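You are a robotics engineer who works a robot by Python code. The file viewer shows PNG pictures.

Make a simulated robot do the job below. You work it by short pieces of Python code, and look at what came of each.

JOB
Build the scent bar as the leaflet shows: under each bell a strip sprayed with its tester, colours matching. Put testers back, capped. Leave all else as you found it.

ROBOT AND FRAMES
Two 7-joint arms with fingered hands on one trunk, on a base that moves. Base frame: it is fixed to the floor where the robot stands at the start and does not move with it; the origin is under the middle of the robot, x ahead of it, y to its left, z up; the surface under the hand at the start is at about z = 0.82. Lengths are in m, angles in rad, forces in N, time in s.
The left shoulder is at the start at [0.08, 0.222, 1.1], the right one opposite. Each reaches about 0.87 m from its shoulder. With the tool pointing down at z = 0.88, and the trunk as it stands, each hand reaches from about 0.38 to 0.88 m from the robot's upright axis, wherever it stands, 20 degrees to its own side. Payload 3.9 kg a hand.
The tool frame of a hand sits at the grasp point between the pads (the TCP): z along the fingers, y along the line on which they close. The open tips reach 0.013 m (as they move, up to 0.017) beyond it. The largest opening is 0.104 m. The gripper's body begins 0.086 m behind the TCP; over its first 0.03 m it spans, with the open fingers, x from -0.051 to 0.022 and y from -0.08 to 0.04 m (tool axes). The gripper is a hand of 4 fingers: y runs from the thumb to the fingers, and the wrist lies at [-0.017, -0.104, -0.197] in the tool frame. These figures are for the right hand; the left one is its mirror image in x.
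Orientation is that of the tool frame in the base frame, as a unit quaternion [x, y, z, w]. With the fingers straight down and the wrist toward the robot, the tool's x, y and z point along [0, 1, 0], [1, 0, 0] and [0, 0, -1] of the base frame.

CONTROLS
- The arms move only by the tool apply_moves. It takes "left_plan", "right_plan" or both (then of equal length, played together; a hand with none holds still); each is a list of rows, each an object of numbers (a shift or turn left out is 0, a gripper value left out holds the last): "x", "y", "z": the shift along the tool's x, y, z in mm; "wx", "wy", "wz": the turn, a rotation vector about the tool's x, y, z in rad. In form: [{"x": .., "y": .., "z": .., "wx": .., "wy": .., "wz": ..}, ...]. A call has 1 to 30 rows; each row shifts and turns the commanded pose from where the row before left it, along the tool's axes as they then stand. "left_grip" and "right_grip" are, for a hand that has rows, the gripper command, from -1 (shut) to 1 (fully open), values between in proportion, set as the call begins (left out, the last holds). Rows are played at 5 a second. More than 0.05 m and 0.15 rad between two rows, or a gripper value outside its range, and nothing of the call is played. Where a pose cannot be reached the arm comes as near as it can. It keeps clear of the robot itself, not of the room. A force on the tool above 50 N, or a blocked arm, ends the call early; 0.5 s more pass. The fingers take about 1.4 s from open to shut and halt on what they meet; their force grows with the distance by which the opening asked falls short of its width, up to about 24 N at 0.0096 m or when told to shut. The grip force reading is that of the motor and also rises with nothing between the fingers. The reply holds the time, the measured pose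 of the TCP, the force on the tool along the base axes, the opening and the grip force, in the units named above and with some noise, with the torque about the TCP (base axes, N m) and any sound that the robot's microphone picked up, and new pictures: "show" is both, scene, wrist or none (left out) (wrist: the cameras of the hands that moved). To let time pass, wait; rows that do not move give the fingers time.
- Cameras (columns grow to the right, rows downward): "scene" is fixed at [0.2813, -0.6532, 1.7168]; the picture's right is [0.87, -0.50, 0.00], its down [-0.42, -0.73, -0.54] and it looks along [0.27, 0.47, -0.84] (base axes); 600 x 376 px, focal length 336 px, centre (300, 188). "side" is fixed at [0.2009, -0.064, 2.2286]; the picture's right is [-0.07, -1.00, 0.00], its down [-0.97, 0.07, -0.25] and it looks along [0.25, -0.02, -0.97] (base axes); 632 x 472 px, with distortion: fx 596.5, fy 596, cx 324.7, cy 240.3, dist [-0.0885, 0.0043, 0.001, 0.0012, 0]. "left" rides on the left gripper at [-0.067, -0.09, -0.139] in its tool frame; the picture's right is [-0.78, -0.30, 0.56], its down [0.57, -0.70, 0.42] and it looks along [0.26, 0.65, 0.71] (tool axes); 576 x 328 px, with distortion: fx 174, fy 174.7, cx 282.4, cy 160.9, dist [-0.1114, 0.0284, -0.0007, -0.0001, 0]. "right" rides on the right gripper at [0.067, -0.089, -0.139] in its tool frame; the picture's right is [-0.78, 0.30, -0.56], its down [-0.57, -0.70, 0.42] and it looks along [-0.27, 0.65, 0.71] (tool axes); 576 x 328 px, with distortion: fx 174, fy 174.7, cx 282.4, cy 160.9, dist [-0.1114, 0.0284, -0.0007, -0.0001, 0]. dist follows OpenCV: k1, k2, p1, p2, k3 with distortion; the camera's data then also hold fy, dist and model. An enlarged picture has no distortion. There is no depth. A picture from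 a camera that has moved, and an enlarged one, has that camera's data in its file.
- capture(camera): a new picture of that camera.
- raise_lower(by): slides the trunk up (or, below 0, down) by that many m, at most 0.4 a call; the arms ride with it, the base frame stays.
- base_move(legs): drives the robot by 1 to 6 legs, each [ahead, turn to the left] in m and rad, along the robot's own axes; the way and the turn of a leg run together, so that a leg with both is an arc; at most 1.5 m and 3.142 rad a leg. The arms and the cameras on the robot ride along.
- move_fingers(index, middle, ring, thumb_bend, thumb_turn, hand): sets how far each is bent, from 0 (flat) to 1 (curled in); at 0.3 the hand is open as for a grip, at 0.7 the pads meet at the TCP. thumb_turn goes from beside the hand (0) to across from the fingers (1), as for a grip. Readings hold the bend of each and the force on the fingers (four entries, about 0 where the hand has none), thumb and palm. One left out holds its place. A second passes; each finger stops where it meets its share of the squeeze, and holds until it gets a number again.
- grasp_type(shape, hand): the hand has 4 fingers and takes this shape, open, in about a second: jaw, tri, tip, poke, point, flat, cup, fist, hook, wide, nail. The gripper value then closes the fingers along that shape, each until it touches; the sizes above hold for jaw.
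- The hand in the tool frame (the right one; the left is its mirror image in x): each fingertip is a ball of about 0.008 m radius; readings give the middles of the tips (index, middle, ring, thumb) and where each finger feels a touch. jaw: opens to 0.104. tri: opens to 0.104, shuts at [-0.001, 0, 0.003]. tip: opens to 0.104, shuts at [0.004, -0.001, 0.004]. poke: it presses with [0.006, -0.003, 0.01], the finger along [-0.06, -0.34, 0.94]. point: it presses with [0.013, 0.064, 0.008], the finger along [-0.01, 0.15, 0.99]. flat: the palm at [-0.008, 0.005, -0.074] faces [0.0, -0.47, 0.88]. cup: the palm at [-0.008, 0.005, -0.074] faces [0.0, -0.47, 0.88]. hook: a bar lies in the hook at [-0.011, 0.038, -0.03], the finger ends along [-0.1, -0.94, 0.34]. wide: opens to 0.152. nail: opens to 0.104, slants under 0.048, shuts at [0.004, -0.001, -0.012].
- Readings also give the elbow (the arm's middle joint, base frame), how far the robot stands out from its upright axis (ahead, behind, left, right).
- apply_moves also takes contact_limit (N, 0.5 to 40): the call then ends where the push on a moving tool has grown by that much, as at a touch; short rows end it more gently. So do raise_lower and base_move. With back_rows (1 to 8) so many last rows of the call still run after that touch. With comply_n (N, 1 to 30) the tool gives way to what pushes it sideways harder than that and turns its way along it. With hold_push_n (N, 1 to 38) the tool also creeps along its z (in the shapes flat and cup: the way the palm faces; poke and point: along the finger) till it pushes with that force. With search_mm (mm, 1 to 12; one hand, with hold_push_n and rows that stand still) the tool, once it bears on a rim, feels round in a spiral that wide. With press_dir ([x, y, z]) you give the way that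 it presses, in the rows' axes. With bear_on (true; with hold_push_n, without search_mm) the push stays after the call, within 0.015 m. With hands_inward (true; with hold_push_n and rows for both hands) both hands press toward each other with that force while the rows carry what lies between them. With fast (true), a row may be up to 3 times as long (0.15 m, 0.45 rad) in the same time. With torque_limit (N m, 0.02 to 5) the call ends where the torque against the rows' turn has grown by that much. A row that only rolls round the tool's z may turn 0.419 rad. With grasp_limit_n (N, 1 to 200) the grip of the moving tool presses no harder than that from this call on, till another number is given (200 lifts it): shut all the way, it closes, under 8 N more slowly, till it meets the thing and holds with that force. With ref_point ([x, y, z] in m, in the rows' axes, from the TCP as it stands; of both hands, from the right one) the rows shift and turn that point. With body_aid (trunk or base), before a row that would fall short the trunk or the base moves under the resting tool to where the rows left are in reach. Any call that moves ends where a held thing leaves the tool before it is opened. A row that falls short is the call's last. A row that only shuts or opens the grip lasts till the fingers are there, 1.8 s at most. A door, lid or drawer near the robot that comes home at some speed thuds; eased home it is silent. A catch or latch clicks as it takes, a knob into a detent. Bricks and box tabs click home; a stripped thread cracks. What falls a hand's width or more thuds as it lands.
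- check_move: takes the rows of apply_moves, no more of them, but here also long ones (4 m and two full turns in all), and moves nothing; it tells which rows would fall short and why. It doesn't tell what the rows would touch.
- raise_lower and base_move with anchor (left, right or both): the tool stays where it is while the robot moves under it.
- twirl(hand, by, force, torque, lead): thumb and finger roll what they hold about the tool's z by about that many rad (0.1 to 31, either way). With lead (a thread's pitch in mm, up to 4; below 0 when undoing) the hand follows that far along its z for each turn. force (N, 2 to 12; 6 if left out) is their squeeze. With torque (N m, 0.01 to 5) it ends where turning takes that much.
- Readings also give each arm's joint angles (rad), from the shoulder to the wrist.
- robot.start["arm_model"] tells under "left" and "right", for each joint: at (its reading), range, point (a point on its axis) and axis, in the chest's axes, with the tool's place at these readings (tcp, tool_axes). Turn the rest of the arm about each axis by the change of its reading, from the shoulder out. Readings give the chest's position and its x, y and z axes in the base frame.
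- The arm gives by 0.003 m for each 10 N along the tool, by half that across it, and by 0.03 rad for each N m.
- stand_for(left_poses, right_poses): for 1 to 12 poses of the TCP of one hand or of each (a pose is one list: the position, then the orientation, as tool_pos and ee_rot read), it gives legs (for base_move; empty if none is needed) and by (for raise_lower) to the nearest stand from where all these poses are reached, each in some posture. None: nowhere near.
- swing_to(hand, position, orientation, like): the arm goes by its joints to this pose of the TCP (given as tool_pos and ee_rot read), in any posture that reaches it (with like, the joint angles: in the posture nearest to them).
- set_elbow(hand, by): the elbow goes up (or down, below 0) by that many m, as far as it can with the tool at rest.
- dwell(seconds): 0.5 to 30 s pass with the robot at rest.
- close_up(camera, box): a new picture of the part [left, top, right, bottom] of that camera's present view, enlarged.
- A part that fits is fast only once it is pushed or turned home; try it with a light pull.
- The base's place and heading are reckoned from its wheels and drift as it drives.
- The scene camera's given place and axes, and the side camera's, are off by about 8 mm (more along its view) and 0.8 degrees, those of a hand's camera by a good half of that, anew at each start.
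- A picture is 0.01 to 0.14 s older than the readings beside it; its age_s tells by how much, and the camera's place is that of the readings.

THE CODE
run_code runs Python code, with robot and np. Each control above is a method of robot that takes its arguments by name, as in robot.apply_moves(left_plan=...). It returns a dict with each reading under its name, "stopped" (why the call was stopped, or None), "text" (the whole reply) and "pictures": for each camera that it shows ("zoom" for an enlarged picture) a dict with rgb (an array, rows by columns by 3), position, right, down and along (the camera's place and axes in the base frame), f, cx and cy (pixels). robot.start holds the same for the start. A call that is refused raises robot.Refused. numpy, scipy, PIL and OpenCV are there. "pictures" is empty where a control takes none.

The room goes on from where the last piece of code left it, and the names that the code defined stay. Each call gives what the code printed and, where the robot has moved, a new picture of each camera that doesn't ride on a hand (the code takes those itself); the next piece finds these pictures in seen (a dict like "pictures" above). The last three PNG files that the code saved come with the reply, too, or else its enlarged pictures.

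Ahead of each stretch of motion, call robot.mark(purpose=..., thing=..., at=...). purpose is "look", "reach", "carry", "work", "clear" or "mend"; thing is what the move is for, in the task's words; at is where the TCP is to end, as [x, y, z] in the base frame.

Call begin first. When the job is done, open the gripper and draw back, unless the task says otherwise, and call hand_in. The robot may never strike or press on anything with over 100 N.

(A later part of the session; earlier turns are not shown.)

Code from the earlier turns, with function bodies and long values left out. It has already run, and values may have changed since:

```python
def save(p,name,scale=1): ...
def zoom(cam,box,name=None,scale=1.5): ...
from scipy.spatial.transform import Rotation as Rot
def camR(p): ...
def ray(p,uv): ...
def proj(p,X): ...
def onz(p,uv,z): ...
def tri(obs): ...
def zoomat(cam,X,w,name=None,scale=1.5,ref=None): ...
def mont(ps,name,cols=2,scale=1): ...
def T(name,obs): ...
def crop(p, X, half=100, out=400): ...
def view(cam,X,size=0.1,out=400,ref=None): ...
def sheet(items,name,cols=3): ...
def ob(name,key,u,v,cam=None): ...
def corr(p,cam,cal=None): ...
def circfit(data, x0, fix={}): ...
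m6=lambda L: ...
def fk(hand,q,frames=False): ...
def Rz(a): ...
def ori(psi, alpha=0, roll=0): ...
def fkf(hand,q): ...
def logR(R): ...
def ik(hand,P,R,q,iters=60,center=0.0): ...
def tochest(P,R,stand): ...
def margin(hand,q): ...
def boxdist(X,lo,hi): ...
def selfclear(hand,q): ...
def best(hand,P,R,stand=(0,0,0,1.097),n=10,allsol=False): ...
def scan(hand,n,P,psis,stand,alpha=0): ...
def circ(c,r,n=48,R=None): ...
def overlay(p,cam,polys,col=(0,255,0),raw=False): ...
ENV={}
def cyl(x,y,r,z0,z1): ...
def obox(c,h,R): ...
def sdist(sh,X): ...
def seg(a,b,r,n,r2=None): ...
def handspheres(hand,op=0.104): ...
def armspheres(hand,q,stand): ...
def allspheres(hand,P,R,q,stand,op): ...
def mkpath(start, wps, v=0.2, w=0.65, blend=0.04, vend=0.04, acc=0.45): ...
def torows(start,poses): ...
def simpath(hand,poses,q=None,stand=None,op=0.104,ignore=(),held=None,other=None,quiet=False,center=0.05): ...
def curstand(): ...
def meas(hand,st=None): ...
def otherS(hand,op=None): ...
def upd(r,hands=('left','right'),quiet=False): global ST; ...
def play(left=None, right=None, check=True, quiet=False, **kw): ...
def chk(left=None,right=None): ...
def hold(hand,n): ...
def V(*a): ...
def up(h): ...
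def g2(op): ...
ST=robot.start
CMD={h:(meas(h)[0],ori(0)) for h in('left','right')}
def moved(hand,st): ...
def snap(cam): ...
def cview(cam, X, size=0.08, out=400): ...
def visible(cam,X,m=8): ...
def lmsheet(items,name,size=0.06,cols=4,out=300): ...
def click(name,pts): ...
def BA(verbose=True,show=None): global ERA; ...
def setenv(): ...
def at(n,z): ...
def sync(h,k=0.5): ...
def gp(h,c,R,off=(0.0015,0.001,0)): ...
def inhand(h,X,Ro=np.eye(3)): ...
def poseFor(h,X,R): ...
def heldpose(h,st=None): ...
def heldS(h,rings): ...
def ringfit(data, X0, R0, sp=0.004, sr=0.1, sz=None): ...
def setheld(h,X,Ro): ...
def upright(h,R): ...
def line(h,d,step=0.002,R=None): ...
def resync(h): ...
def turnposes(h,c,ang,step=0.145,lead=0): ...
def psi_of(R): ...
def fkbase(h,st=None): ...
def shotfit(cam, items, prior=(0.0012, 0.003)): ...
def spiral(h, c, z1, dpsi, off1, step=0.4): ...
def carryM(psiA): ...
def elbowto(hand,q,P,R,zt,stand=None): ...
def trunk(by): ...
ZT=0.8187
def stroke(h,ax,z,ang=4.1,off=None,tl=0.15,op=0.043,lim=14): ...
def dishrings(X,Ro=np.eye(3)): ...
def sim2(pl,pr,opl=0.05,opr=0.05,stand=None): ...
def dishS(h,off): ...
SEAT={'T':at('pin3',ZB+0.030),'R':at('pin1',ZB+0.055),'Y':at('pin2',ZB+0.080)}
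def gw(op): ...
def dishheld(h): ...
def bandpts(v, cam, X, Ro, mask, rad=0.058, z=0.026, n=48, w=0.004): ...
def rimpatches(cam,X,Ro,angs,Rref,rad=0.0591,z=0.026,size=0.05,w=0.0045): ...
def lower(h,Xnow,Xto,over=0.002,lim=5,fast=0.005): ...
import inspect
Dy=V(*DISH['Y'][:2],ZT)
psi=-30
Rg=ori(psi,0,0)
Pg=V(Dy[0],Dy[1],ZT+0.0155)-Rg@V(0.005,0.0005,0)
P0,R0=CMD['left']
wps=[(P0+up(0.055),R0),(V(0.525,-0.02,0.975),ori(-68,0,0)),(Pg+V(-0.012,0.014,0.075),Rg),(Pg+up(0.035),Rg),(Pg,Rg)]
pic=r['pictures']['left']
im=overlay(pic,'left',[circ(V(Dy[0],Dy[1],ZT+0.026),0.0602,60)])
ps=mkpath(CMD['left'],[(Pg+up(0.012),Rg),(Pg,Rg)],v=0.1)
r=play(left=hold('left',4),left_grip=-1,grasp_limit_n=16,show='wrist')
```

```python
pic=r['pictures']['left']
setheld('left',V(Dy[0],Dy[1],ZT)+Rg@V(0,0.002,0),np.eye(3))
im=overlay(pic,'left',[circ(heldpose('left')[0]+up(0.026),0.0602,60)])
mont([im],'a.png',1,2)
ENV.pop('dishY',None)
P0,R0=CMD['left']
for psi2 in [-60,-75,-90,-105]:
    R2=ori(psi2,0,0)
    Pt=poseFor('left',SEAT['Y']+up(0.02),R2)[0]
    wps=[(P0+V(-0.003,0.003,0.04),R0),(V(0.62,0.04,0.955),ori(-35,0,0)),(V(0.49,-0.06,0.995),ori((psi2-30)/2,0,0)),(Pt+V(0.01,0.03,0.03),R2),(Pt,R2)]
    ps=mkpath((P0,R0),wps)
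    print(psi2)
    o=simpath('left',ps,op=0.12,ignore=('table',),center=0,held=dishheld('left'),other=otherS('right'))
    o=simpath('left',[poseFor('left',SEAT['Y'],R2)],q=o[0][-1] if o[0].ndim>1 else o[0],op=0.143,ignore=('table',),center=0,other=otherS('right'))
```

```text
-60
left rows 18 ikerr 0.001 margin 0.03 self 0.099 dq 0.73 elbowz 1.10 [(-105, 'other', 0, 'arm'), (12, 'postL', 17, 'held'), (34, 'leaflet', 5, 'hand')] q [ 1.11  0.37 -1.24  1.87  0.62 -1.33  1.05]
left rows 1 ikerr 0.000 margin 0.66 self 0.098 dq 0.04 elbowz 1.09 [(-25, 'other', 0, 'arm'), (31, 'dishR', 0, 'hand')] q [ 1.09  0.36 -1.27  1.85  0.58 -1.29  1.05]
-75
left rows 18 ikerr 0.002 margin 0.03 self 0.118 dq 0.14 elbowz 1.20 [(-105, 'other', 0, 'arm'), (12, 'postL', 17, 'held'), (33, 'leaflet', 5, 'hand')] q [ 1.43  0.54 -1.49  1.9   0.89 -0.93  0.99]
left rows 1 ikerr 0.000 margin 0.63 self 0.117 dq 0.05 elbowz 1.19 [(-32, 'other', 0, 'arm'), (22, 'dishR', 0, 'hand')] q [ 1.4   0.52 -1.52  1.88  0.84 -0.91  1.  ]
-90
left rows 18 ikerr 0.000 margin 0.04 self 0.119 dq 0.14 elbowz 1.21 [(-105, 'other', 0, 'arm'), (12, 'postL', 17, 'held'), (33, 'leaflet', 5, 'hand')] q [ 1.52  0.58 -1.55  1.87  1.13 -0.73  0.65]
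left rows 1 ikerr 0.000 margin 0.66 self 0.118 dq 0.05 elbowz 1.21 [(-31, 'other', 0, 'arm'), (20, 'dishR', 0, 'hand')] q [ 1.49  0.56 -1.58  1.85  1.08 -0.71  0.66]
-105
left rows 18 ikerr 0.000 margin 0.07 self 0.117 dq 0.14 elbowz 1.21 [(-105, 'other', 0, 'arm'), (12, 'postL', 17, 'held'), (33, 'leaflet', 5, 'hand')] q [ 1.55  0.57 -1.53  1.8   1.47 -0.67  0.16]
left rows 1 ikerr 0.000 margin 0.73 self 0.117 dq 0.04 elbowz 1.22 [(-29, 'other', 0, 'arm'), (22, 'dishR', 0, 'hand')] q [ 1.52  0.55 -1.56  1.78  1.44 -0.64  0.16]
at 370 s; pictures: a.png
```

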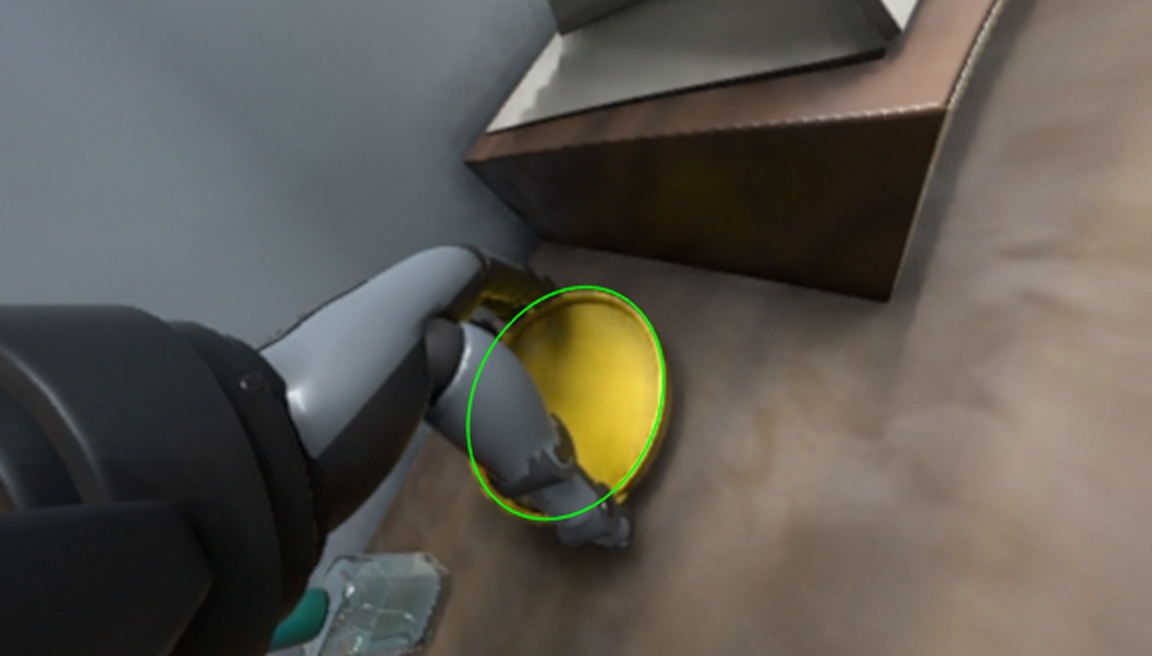

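```python
print(ST['left_fingertips'],ST['left_bend'])
psi2=-95;R2=ori(psi2,0,0)
Pt=poseFor('left',SEAT['Y']+up(0.02),R2)[0]
wps=[(P0+V(-0.003,0.003,0.04),R0),(V(0.63,0.04,0.955),ori(-38,0,0)),(V(0.505,-0.075,0.995),ori(-70,0,0)),(Pt+V(0.012,0.03,0.03),R2),(Pt,R2)]
ps=mkpath((P0,R0),wps,v=0.17)
o=simpath('left',ps,op=0.12,ignore=('table',),center=0,held=dishheld('left'),other=otherS('left'))
cv=cview('left',heldpose('left')[0]+up(0.02)+Rg@V(0,-0.055,0),0.06,500) 
print(type(cv))
```

```text
[[-0.0127, 0.0647, -0.0004], [0.0116, 0.0644, 0.003], [0.0355, 0.0582, 0.0004], [0.0006, -0.0658, -0.0026]] [0.26, 0.28, 0.32, 0.14, 0.97]
left rows 20 ikerr 0.000 margin 0.14 self 0.118 dq 0.11 elbowz 1.21 [(12, 'postL', 19, 'held'), (19, 'leaflet', 7, 'hand')] q [ 1.54  0.58 -1.56  1.86  1.24 -0.69  0.5 ]
<class 'dict'>
at 370 s; pictures: 768_zoom.png
```

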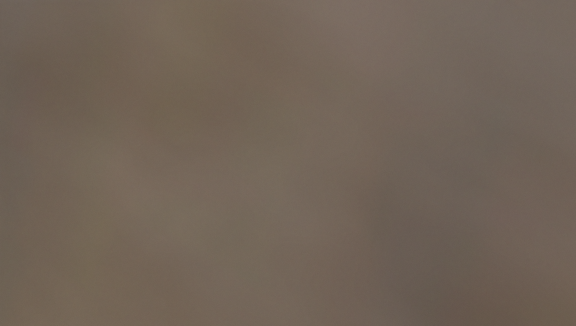

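```python
z=robot.close_up(camera='left',box=[220,190,380,290])
z2=robot.close_up(camera='side',box=[240,130,320,230])
z3=robot.close_up(camera='scene',box=[255,85,335,160])
```

```text
at 370 s; pictures: 769_zoom.png, 770_zoom.png, 771_zoom.png
```

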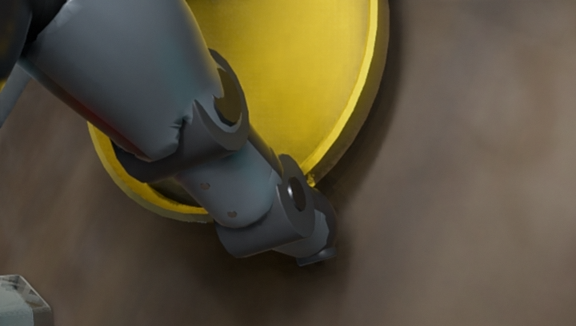

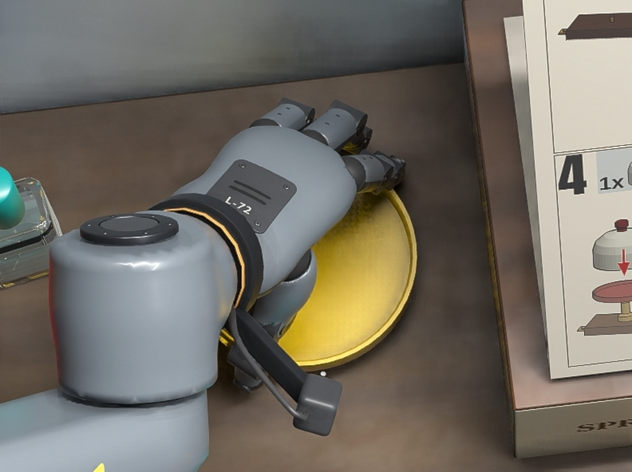

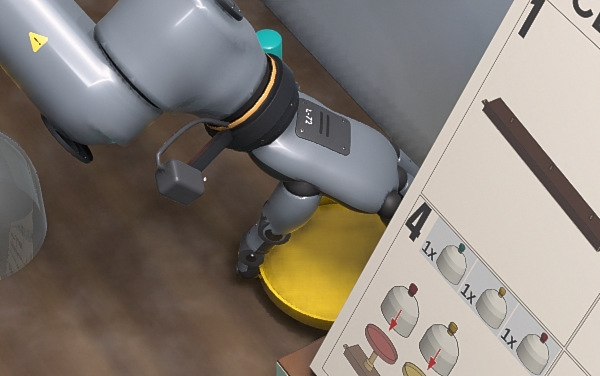

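```python
robot.mark(purpose='carry',thing='yellow dish',at=[float(v) for v in poseFor('left',SEAT['Y'],R2)[0]])
ps=mkpath((P0,R0),wps[:1],v=0.1)
r=play(left=ps,show='wrist')
print(r['left_touch'],r['left_fingertips'],r['left_bend'])
pic=r['pictures']['left']
im=overlay(pic,'left',[circ(heldpose('left')[0]+up(0.026),0.0602,60)])
mont([im],'a.png',1,2)
```

```text
t 370.7 stopped: None {'left_touch': [[-0.0116, 0.0563, -0.0056], [0.0097, 0.0592, 0.0031], [0.0327, 0.0526, 0.0009], [-0.0004, -0.0596, -0.0098]], "left joints allow a turn about the tool's z of": [0.175, -2.618]}
  left [0.6857 0.0295 0.8749] dcmd [0.6 0.4 0.7] [-0.3 -0.   0.2] F [-0.2, 0.1, -2.3] T [-0.02, 0.02, -0.04] op 0.1094 gf 16.4 ff [14.6, 9.6, 1.6, 0.0, 25.4, 0.1] 
     q [1.119, 1.395, -1.6, 1.855, 0.782, -0.564, 1.114] elbow [0.4007, 0.344, 1.2209] chestz 1.206
[[-0.0116, 0.0563, -0.0056], [0.0097, 0.0592, 0.0031], [0.0327, 0.0526, 0.0009], [-0.0004, -0.0596, -0.0098]] [[-0.0135, 0.0637, 0.0002], [0.0116, 0.0644, 0.003], [0.0356, 0.0568, 0.0007], [-0.0005, -0.067, -0.0017]] [0.26, 0.28, 0.32, 0.16, 0.97]
at 371 s; pictures: scene, side, a.png
```

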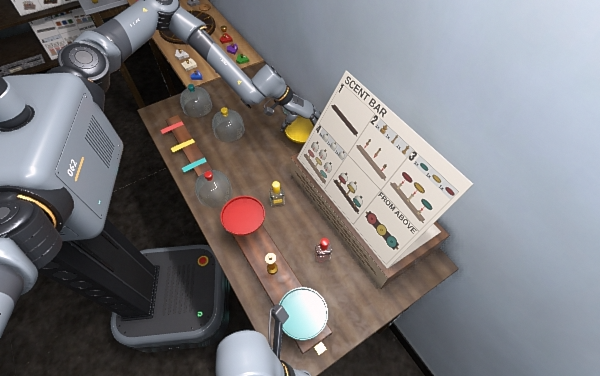

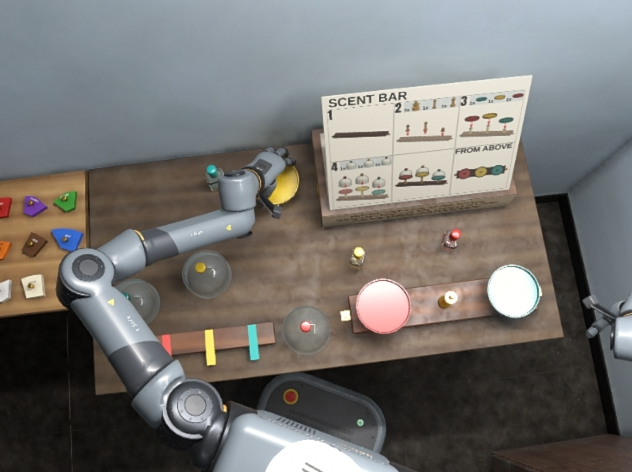

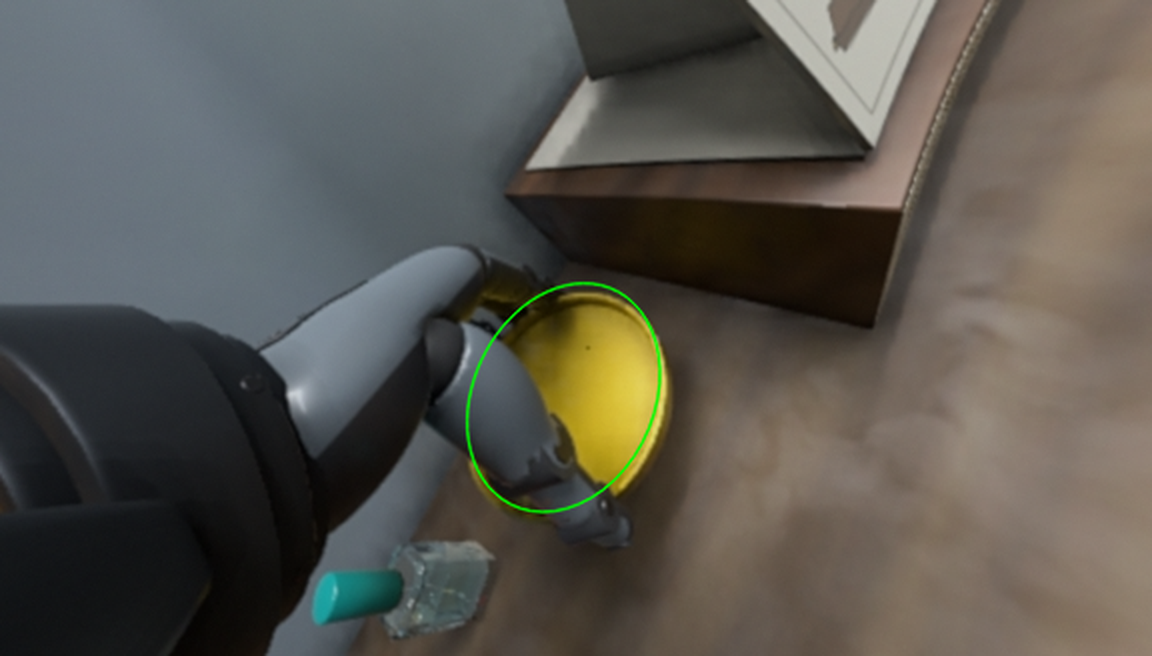

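```python
picTealL2=pic
Pt=poseFor('left',SEAT['Y']+up(0.024),R2)[0]
ps=mkpath(CMD['left'],wps[1:-2]+[(Pt+V(0.012,0.03,0.026),R2),(Pt,R2)],v=0.17)
o=simpath('left',ps,op=0.12,ignore=('table',),center=0,held=dishheld('left'),other=otherS('left'))
r=play(left=ps,show='wrist')
print(r['left_touch'],r['left_fingertips'],r['left_bend'])
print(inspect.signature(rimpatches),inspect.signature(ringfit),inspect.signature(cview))
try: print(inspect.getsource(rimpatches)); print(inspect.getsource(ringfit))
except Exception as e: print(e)
```

```text
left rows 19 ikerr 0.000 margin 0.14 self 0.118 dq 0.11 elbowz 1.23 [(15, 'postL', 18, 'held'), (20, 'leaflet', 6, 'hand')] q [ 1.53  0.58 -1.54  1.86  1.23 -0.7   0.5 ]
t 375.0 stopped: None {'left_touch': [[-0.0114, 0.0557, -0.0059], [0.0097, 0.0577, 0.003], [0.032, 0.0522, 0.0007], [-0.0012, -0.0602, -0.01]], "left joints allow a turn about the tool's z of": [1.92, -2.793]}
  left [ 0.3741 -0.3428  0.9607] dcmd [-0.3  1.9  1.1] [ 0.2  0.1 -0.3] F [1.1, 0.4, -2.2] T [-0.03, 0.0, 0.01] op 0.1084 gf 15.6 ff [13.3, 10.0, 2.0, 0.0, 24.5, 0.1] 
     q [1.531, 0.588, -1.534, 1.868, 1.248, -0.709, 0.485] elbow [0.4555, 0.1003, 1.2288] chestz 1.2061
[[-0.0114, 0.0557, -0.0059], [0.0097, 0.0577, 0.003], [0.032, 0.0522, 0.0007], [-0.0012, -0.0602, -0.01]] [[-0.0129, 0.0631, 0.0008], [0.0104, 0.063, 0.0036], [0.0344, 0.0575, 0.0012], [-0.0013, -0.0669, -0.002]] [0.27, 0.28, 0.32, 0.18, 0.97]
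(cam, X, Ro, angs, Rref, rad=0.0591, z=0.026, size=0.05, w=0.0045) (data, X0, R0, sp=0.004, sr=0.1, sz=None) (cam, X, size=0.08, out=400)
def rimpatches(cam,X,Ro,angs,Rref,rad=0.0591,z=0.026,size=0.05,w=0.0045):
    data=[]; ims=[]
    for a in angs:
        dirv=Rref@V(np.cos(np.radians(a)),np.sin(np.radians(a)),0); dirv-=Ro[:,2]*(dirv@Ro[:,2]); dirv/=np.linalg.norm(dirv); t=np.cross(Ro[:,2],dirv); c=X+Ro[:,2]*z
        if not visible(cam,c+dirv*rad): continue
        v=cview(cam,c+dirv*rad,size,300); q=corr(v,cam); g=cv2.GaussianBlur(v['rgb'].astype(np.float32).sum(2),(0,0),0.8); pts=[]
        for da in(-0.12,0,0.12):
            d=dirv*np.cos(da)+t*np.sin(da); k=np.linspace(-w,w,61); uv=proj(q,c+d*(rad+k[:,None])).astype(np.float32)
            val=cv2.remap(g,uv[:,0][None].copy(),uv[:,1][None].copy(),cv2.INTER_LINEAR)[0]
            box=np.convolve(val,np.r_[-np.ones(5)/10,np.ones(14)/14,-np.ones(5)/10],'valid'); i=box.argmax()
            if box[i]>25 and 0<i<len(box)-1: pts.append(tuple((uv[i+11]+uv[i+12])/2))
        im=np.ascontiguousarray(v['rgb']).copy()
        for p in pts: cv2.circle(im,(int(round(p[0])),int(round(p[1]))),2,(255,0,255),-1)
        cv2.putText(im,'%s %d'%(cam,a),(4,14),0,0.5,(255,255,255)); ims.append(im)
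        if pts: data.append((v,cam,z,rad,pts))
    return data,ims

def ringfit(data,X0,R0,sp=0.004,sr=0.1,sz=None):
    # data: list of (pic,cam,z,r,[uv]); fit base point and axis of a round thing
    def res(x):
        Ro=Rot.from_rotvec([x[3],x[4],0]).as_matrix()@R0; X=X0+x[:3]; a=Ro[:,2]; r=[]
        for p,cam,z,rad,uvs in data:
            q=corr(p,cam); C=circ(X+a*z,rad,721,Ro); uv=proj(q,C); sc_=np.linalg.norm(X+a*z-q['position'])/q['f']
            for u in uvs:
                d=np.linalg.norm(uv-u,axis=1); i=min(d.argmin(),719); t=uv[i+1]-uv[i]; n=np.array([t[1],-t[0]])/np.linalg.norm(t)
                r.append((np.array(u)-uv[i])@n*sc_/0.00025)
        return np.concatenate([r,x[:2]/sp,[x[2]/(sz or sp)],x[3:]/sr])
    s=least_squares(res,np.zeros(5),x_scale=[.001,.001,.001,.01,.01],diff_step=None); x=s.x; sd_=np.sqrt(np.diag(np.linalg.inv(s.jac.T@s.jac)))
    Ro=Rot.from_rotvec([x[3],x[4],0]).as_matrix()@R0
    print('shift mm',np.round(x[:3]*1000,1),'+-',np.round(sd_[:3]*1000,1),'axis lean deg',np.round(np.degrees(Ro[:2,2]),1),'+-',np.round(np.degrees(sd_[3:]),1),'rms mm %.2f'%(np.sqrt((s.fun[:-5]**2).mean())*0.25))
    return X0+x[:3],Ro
at 375 s; pictures: scene, side
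```

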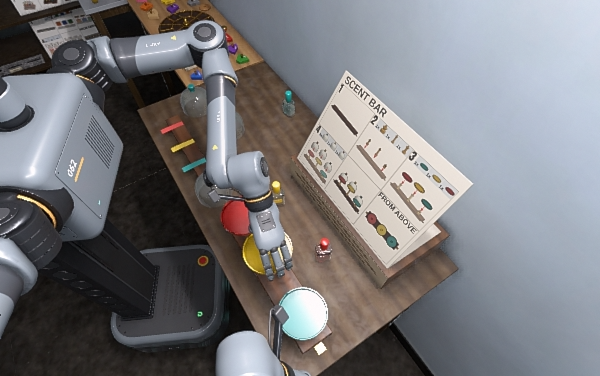

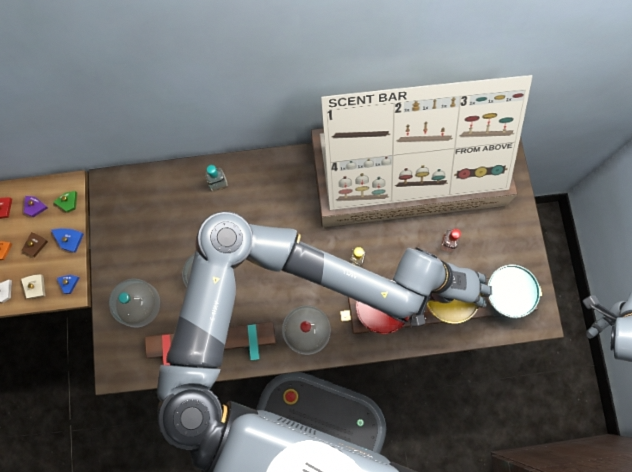

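```python
X0,Ro0=heldpose('left'); Rm=meas('left')[1]
X0=X0+Rm@V(0,-0.002,0.001)
d1,i1=rimpatches('left',X0,Ro0,[130,145,170,195,210,315,330],Rm)
d2,i2=rimpatches('side',X0,Ro0,[130,160,190,220],np.eye(3))
d3,i3=rimpatches('scene',X0,Ro0,[150,180,210,240,20,0],np.eye(3))
mont(i1+i2+i3,'a.png',6,1)
Xh,Rh=ringfit(d1,X0,Ro0)
print(Xh-SEAT['Y'])
```

```text
code34:14: RuntimeWarning: Mean of empty slice.
  print('shift mm',np.round(x[:3]*1000,1),'+-',np.round(sd_[:3]*1000,1),'axis lean deg',np.round(np.degrees(Ro[:2,2]),1),'+-',np.round(np.degrees(sd_[3:]),1),'rms mm %.2f'%(np.sqrt((s.fun[:-5]**2).mean())*0.25))
numpy/_core/_methods.py:144: RuntimeWarning: invalid value encountered in scalar divide
  ret = ret.dtype.type(ret / rcount)
shift mm [0. 0. 0.] +- [4. 4. 4.] axis lean deg [-0.  -0.6] +- [5.7 5.7] rms mm nan
[-0.0001  0.004   0.0241]
at 375 s; pictures: a.png
```

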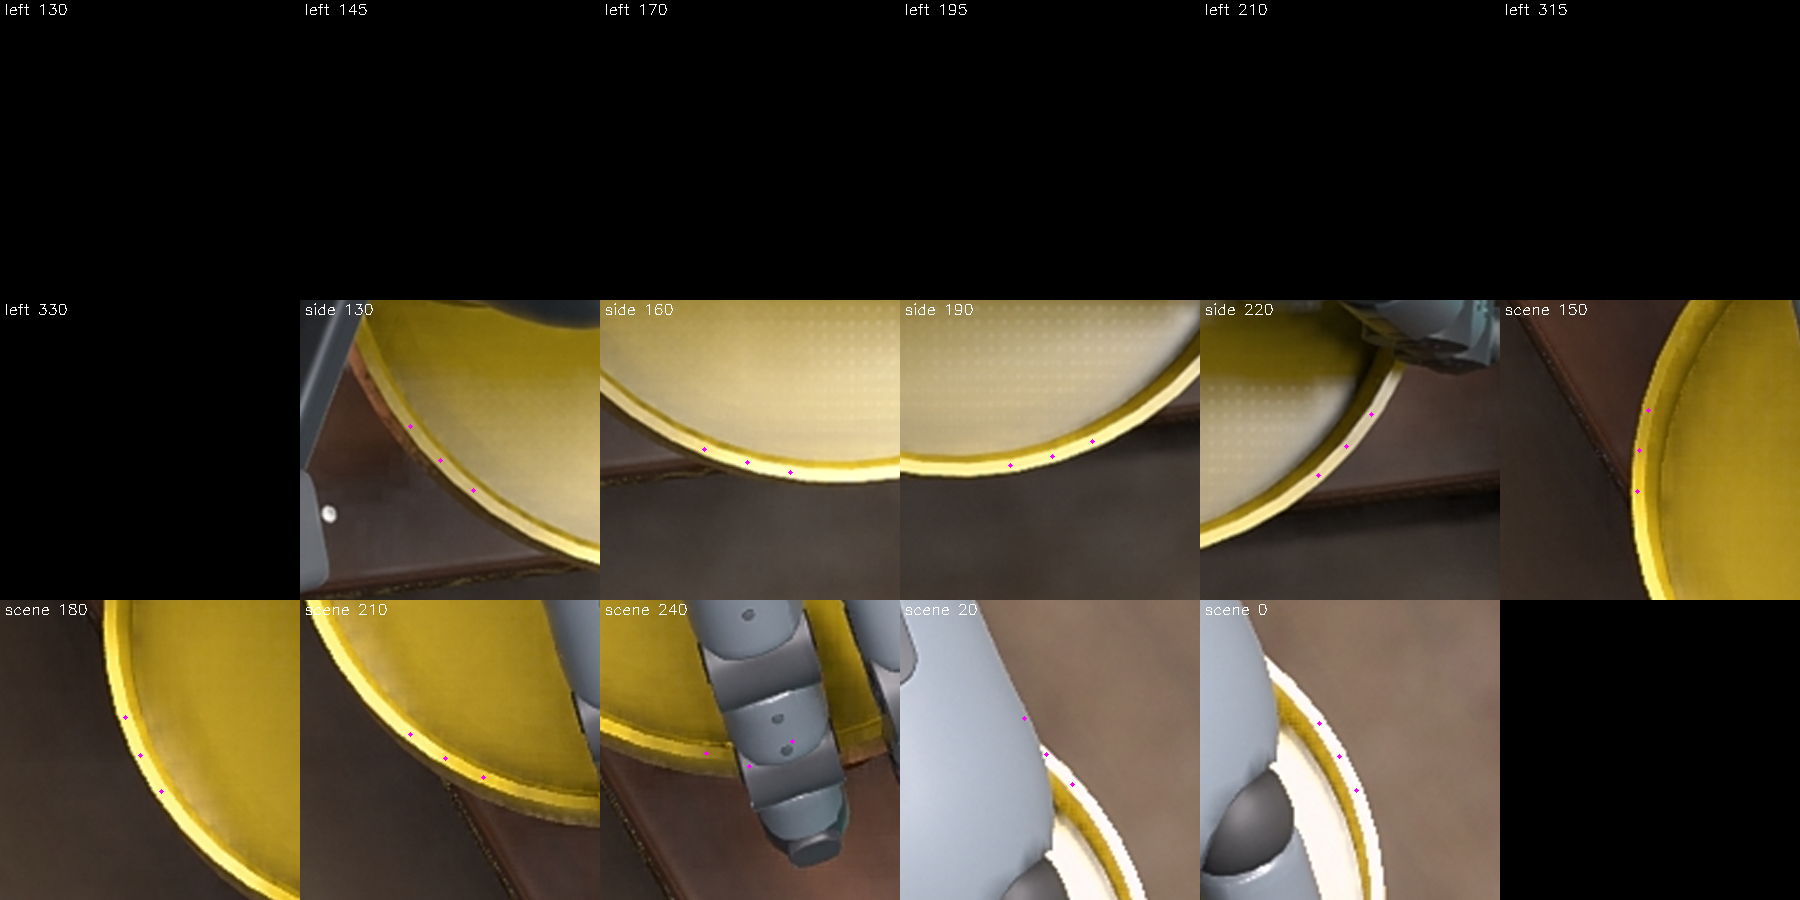

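```python
snap('left')
d1,i1=rimpatches('left',X0,Ro0,[130,145,170,195,210,315,330],Rm)
mont(i1,'a.png',7,0.8)
Xh,Rh=ringfit(d1,X0,Ro0)
print(Xh-SEAT['Y'])
dd=d2+[d3[0],d3[1],d3[2],d3[5]]
Xf,Rf=ringfit(dd,X0,Ro0); print(Xf-SEAT['Y'])
Xq,Rq=ringfit(d1+dd,X0,Ro0); print(Xq-SEAT['Y'])
```

```text
shift mm [-0.1  3.1 -0.9] +- [0.2 0.3 0.2] axis lean deg [-0.7 -3.4] +- [0.4 0.4] rms mm 0.73
[-0.0002  0.0071  0.0232]
shift mm [-1.2  3.1 -3.2] +- [0.2 0.3 0.4] axis lean deg [-0.4 -3.4] +- [0.5 0.5] rms mm 0.11
[-0.0013  0.0071  0.0209]
shift mm [-0.6  3.8 -0.8] +- [0.1 0.2 0.2] axis lean deg [-1.4 -4.9] +- [0.3 0.2] rms mm 0.68
[-0.0008  0.0078  0.0233]
at 375 s; pictures: a.png
```

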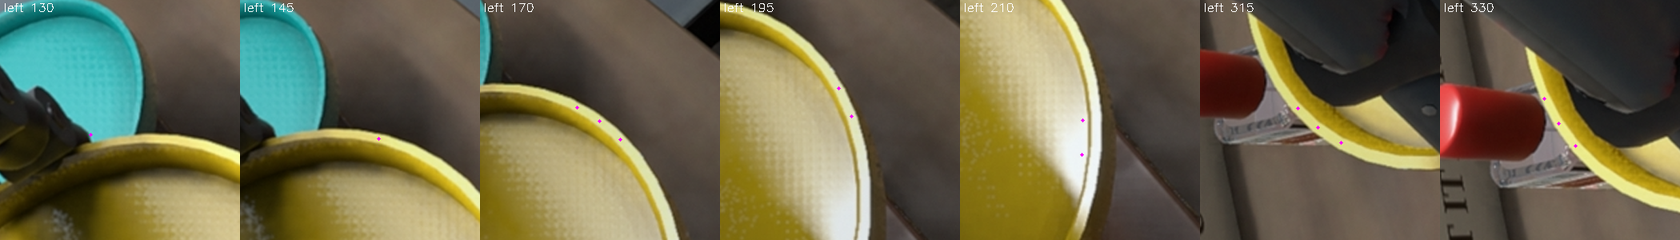

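```python
d1,i1=rimpatches('left',Xq,Rq,[142,155,170,190,225,315,330],Rm)
mont(i1,'a.png',7,0.8)
Xh,Rh=ringfit(d1,Xq,Rq); print(Xh-SEAT['Y'])
Xq2,Rq2=ringfit(d1+dd,Xq,Rq); print(Xq2-SEAT['Y'])
```

```text
shift mm [ 0.9  0.  -1.6] +- [0.2 0.3 0.2] axis lean deg [-2.  -2.2] +- [0.4 0.4] rms mm 0.06
[0.0001 0.0078 0.0217]
shift mm [ 0.9 -0.3 -1.5] +- [0.1 0.2 0.2] axis lean deg [-3.2 -3.4] +- [0.3 0.2] rms mm 0.44
[0.0001 0.0075 0.0217]
at 375 s; pictures: a.png
```

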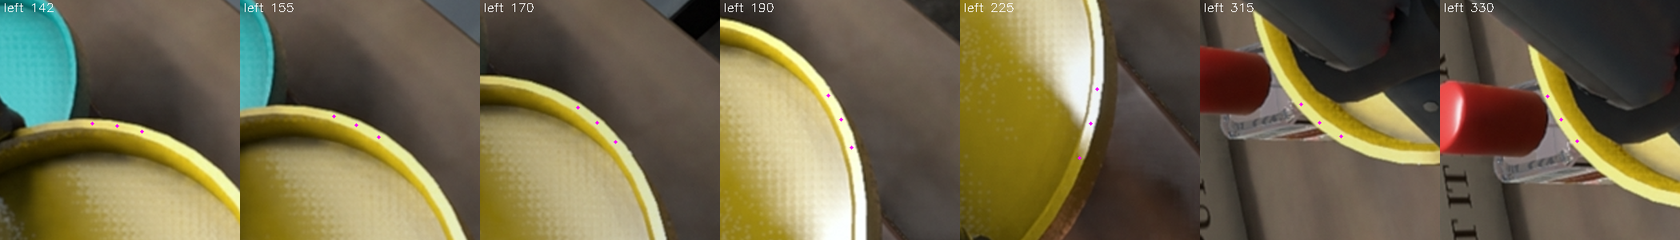

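```python
Xm=(Xh+Xf)/2
a=(0.65*Rh[:,2]+0.35*Rf[:,2]); a/=np.linalg.norm(a)
Ro=Rot.from_rotvec(np.cross([0,0,1],a)).as_matrix()
setheld('left',Xm,Ro)
sync('left',0.7)
P,R=CMD['left']
Rl=upright('left',R)
print(np.round(np.degrees(logR(Rl@R.T)),2))
ps=[poseFor('left',SEAT['Y']+V(0,0.003,0.019),Rl)]+[poseFor('left',SEAT['Y']+V(0,0,z),Rl) for z in [0.015,0.012,0.009,0.006,0.004,0.002,0.0,-0.002,-0.004]]
r=play(left=ps,contact_limit=6)
print(heldpose('left')[0]-SEAT['Y'], heldpose('left')[1][:,2])
```

```text
[-2.49  1.48 -0.  ]
t 376.3 stopped: stopped in row 4 (left hand): the force on the tool changed by as much as was asked; the commanded pose now lies on the row's line, as far along as the tool got {'left_touch': [[-0.0099, 0.0539, 0.0099], [0.0114, 0.0596, 0.0032], [0.0325, 0.0534, 0.001], [-0.0004, -0.0577, -0.0036]], "left joints allow a turn about the tool's z of": [1.92, -2.793], 'stopped in row 4 (left hand)': "the force on the tool changed by as much as was asked; the commanded pose now lies on the row's line, as far along as the tool got"}
  left [ 0.374  -0.3482  0.9566] dcmd [-1.2  1.1 21. ] [ 0.1  0.1 -0.2] F [-0.7, 1.0, -0.6] T [0.03, 0.0, -0.01] op 0.1058 gf 16.2 ff [6.6, 13.8, 6.8, 0.0, 17.7, 0.0] 
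     q [1.499, 0.59, -1.525, 1.855, 1.23, -0.663, 0.478] elbow [0.4538, 0.1025, 1.2248] chestz 1.2052
[-0.0013  0.0011  0.017 ] [ 0.0012 -0.0009  1.    ]
at 376 s; pictures: scene, side
```

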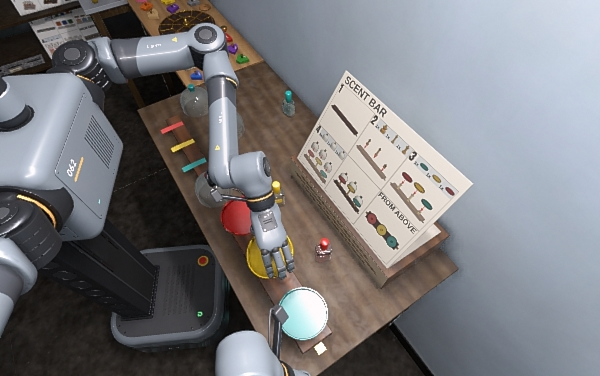

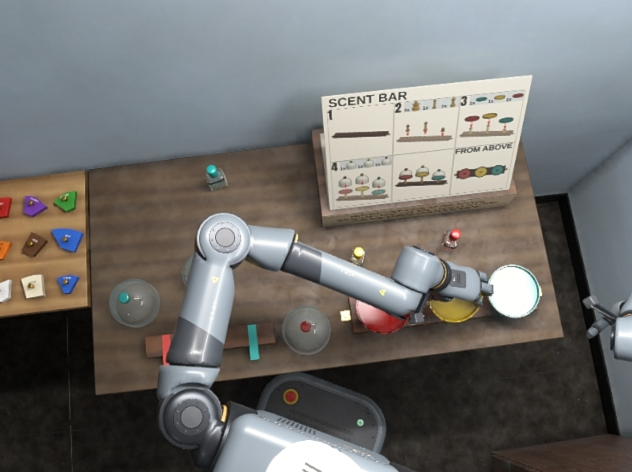

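```python
print(r['text'])
pic=snap('left')
X1,Ro1=heldpose('left')
im=overlay(pic,'left',[circ(X1+up(0.026),0.0602,60)])
mont([im],'a.png',1,2)
v2=cview('scene',X1+up(0.01),0.2,600); v3=cview('side',X1+up(0.01),0.2,600)
mont([overlay(v2,'scene',[circ(X1+up(0.026),0.0602,60)]),overlay(v3,'side',[circ(X1+up(0.026),0.0602,60)])],'b.png',2,1)
```

```text
t: 376.3
left_tool_pos: [0.374, -0.3482, 0.9566]
left_ee_rot: [0.999, -0.046, -0.013, 0.021]
left_ft_force: [-0.7, 1.0, -0.6]
left_torque: [0.03, 0.0, -0.01]
left_opening: 0.1058
left_gripper_force: 16.2
left_shape: wide
left_bend: [0.35, 0.27, 0.31, 0.4, 0.97]
left_finger forces: [6.6, 13.8, 6.8, 0.0, 17.7, 0.0]
left_fingertips: [[-0.011, 0.0511, 0.0054], [0.0111, 0.064, 0.0027], [0.0347, 0.0587, 0.0012], [-0.0008, -0.0651, -0.0009]]
left_touch: [[-0.0099, 0.0539, 0.0099], [0.0114, 0.0596, 0.0032], [0.0325, 0.0534, 0.001], [-0.0004, -0.0577, -0.0036]]
left_joint angles: [1.499, 0.59, -1.525, 1.855, 1.23, -0.663, 0.478]
left_elbow: [0.4538, 0.1025, 1.2248]
right_tool_pos: [0.3189, -0.6603, 1.0285]
right_ee_rot: [0.954, 0.3, 0.0, -0.003]
right_ft_force: [0.1, 1.0, -0.5]
right_torque: [-0.01, 0.03, -0.01]
right_opening: 0.1439
right_gripper_force: 0.1
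right_shape: wide
right_bend: [0.18, 0.18, 0.16, 0.0, 0.96]
right_finger forces: [0.0, 0.1, 0.1, 0.1, 0.1, 0.1]
right_fingertips: [[0.0137, 0.0777, -0.0112], [-0.0112, 0.08, -0.0093], [-0.0368, 0.0788, -0.013], [0.0001, -0.0802, -0.012]]
right_joint angles: [1.583, 1.841, -1.733, 1.672, -1.754, 0.904, -2.3]
right_elbow: [-0.0804, -0.5042, 1.3026]
left joints allow a turn about the tool's z of: [1.92, -2.793]
trunk travel left (down, up): [-0.658, 0.282]
robot x, y, heading: [-0.0009, 0.0024, -0.406]
stands out: [0.64, 0.242, 0.336, 0.569]
chest position: [-0.0007, -0.0008, 1.2052]
chest axes: [[0.9183, -0.3958, 0.0003], [0.3958, 0.9183, -0.0001], [-0.0002, 0.0002, 1.0]]
stopped in row 4 (left hand): the force on the tool changed by as much as was asked; the commanded pose now lies on the row's line, as far along as the tool got
at 376 s; pictures: a.png, b.png
```

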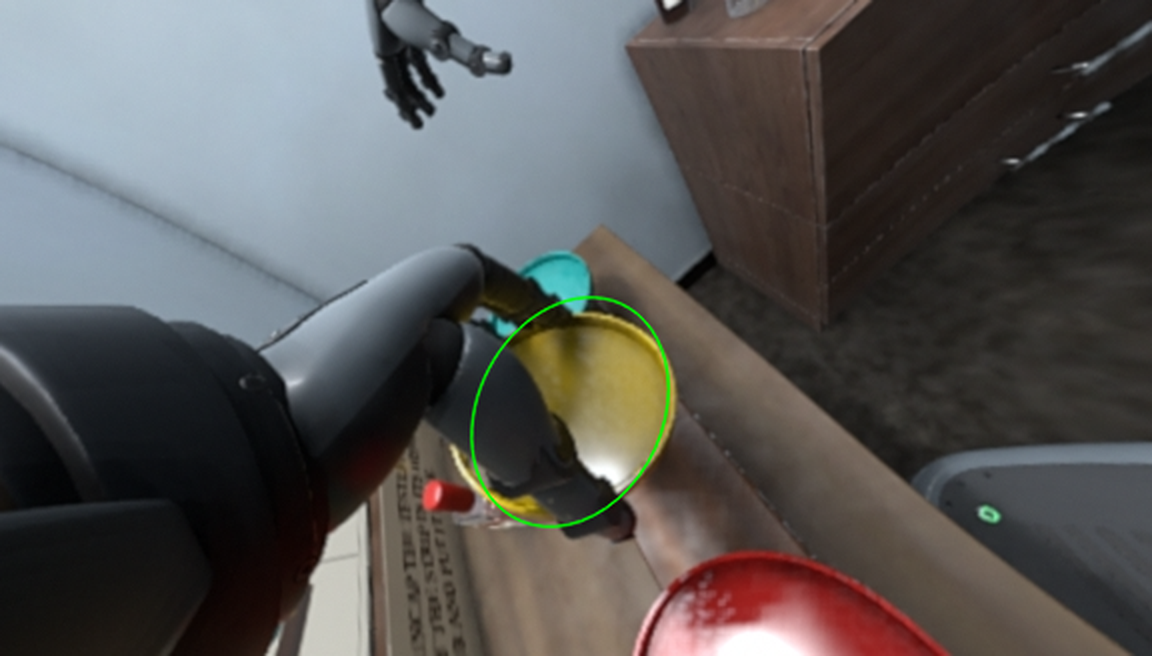

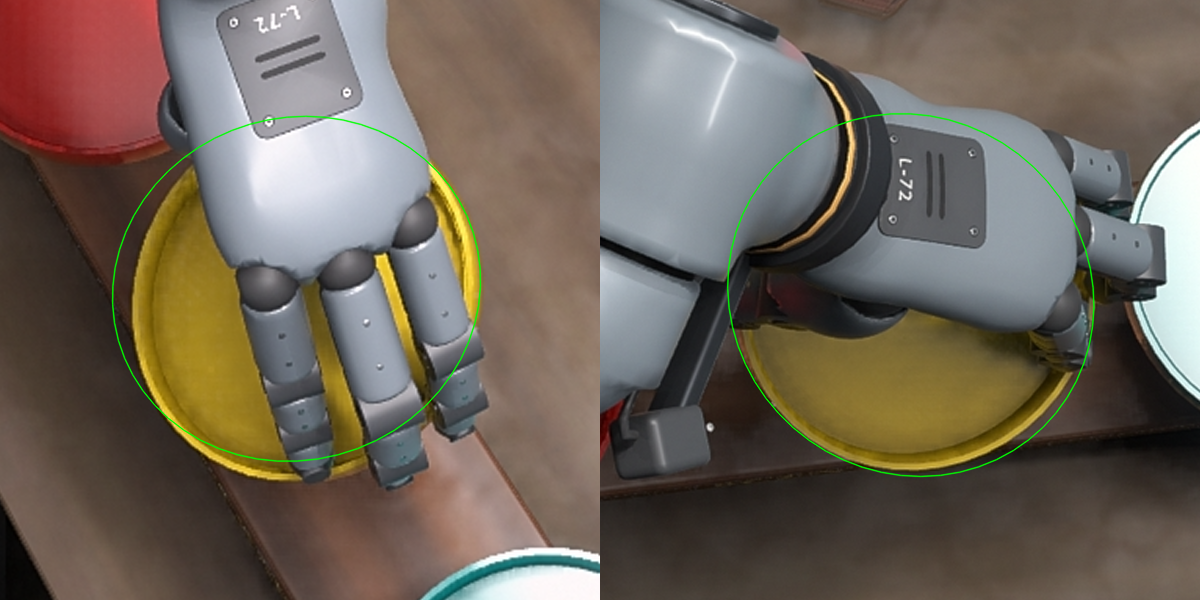

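```python
dat=[(v2,'scene',0.026,0.0591,[(138,300),(150,365),(190,427),(245,467),(290,477),(340,471),(178,193),(460,228),(474,285)]),
     (v3,'side',0.026,0.0591,[(152,340),(185,403),(240,448),(300,466),(360,459),(420,425),(465,378)])]
Xt,Rt=ringfit(dat,X1,Ro1,sp=0.02,sr=0.5); print(Xt-SEAT['Y'])
Rm=meas('left')[1]
d1,i1=rimpatches('left',Xt,Rt,[142,155,170,190,225,315,330],Rm)
d2,i2=rimpatches('side',Xt,Rt,[130,160,190,220],np.eye(3))
d3,i3=rimpatches('scene',Xt,Rt,[130,150,180,205,350],np.eye(3))
mont(i1+i2+i3,'a.png',6,0.9)
Xh,Rh=ringfit(d1,Xt,Rt); print(Xh-SEAT['Y'])
Xf,Rf=ringfit(d2+d3,Xt,Rt); print(Xf-SEAT['Y'])
```

```text
shift mm [ -1.7   1.6 -17.9] +- [0.2 0.3 0.3] axis lean deg [10.4 -7.2] +- [0.4 0.3] rms mm 1.48
[-0.0029  0.0027 -0.0009]
shift mm [ 4.4 -3.8 -3.7] +- [0.4 0.6 0.3] axis lean deg [1.2 4.6] +- [2.4 1.1] rms mm 0.96
[ 0.0015 -0.0011 -0.0046]
shift mm [-0.3  1.8 -5. ] +- [0.2 0.3 0.3] axis lean deg [ 10.3 -10.3] +- [0.5 0.3] rms mm 0.88
[-0.0032  0.0044 -0.0059]
at 376 s; pictures: a.png
```

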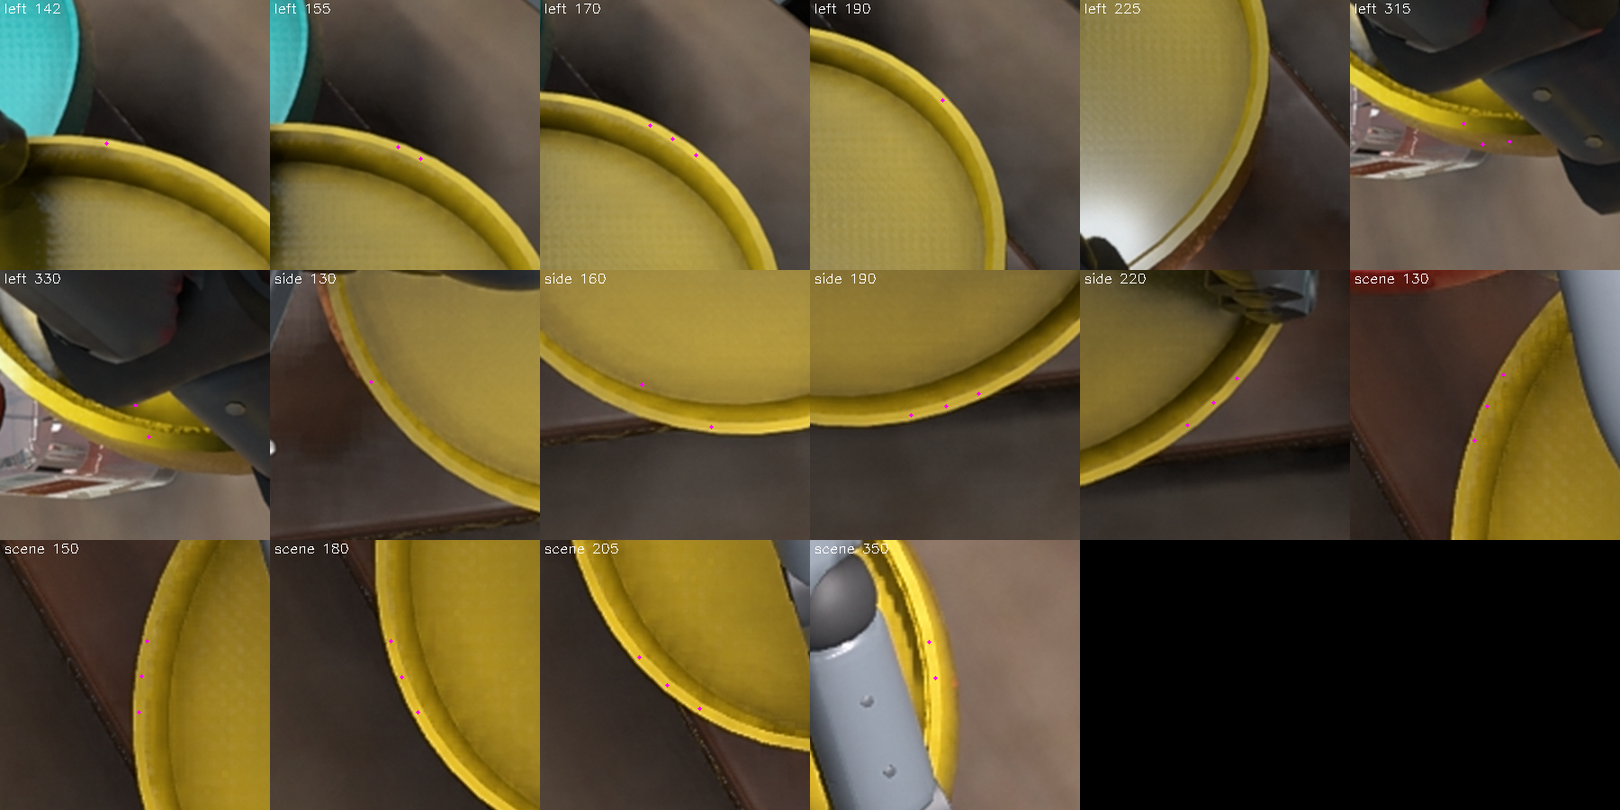

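```python
Ri=Rot.from_rotvec([0,-0.3,0]).as_matrix()
Xi=X1+up(0.026)-Ri[:,2]*0.026-up(0.006)
Xt,Rt=ringfit(dat,Xi,Ri,sp=0.02,sr=0.5); print(Xt-SEAT['Y'])
for it in range(2):
    d1,i1=rimpatches('left',Xt,Rt,[142,155,170,190,225,320,335],Rm)
    d2,i2=rimpatches('side',Xt,Rt,[130,160,190,220],np.eye(3))
    d3,i3=rimpatches('scene',Xt,Rt,[130,150,180,205,350],np.eye(3))
    Xh,Rh=ringfit(d1,Xt,Rt); print(Xh-SEAT['Y'])
    Xf,Rf=ringfit(d2+d3,Xt,Rt); print(Xf-SEAT['Y'])
    Xt,Rt=ringfit(d1+d2+d3,Xt,Rt); print(Xt-SEAT['Y'])
mont(i1+i2+i3,'a.png',6,0.9)
```

```text
shift mm [ 3.5 -2.1  7.9] +- [0.1 0.2 0.4] axis lean deg [-24.3  -4.5] +- [0.4 0.3] rms mm 0.78
[ 0.0099 -0.001   0.0201]
shift mm [-3.1  2.1 -1.9] +- [1.1 1.9 1.8] axis lean deg [-23.2  -1.9] +- [2.2 3. ] rms mm 0.07
[0.0068 0.0011 0.0182]
shift mm [-1.5  0.8 -2.2] +- [0.1 0.1 0.4] axis lean deg [-22.7  -4.3] +- [0.5 0.3] rms mm 0.16
[ 0.0084 -0.0002  0.0179]
shift mm [-1.8  0.5 -2.8] +- [0.1 0.1 0.2] axis lean deg [-21.8  -3.3] +- [0.3 0.3] rms mm 0.32
[ 0.0081 -0.0005  0.0173]
shift mm [-1.1  1.2  0.1] +- [0.1 0.2 0.3] axis lean deg [-21.6  -3.2] +- [0.4 0.4] rms mm 0.06
[0.007  0.0007 0.0175]
shift mm [0.3 0.4 0.4] +- [0.1 0.1 0.4] axis lean deg [-22.4  -4.3] +- [0.5 0.3] rms mm 0.19
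[ 0.0084 -0.0001  0.0178]
shift mm [-0.3  0.1 -1. ] +- [0.1 0.1 0.2] axis lean deg [-21.1  -2. ] +- [0.2 0.2] rms mm 0.55
[ 0.0078 -0.0004  0.0163]
at 376 s; pictures: a.png
```

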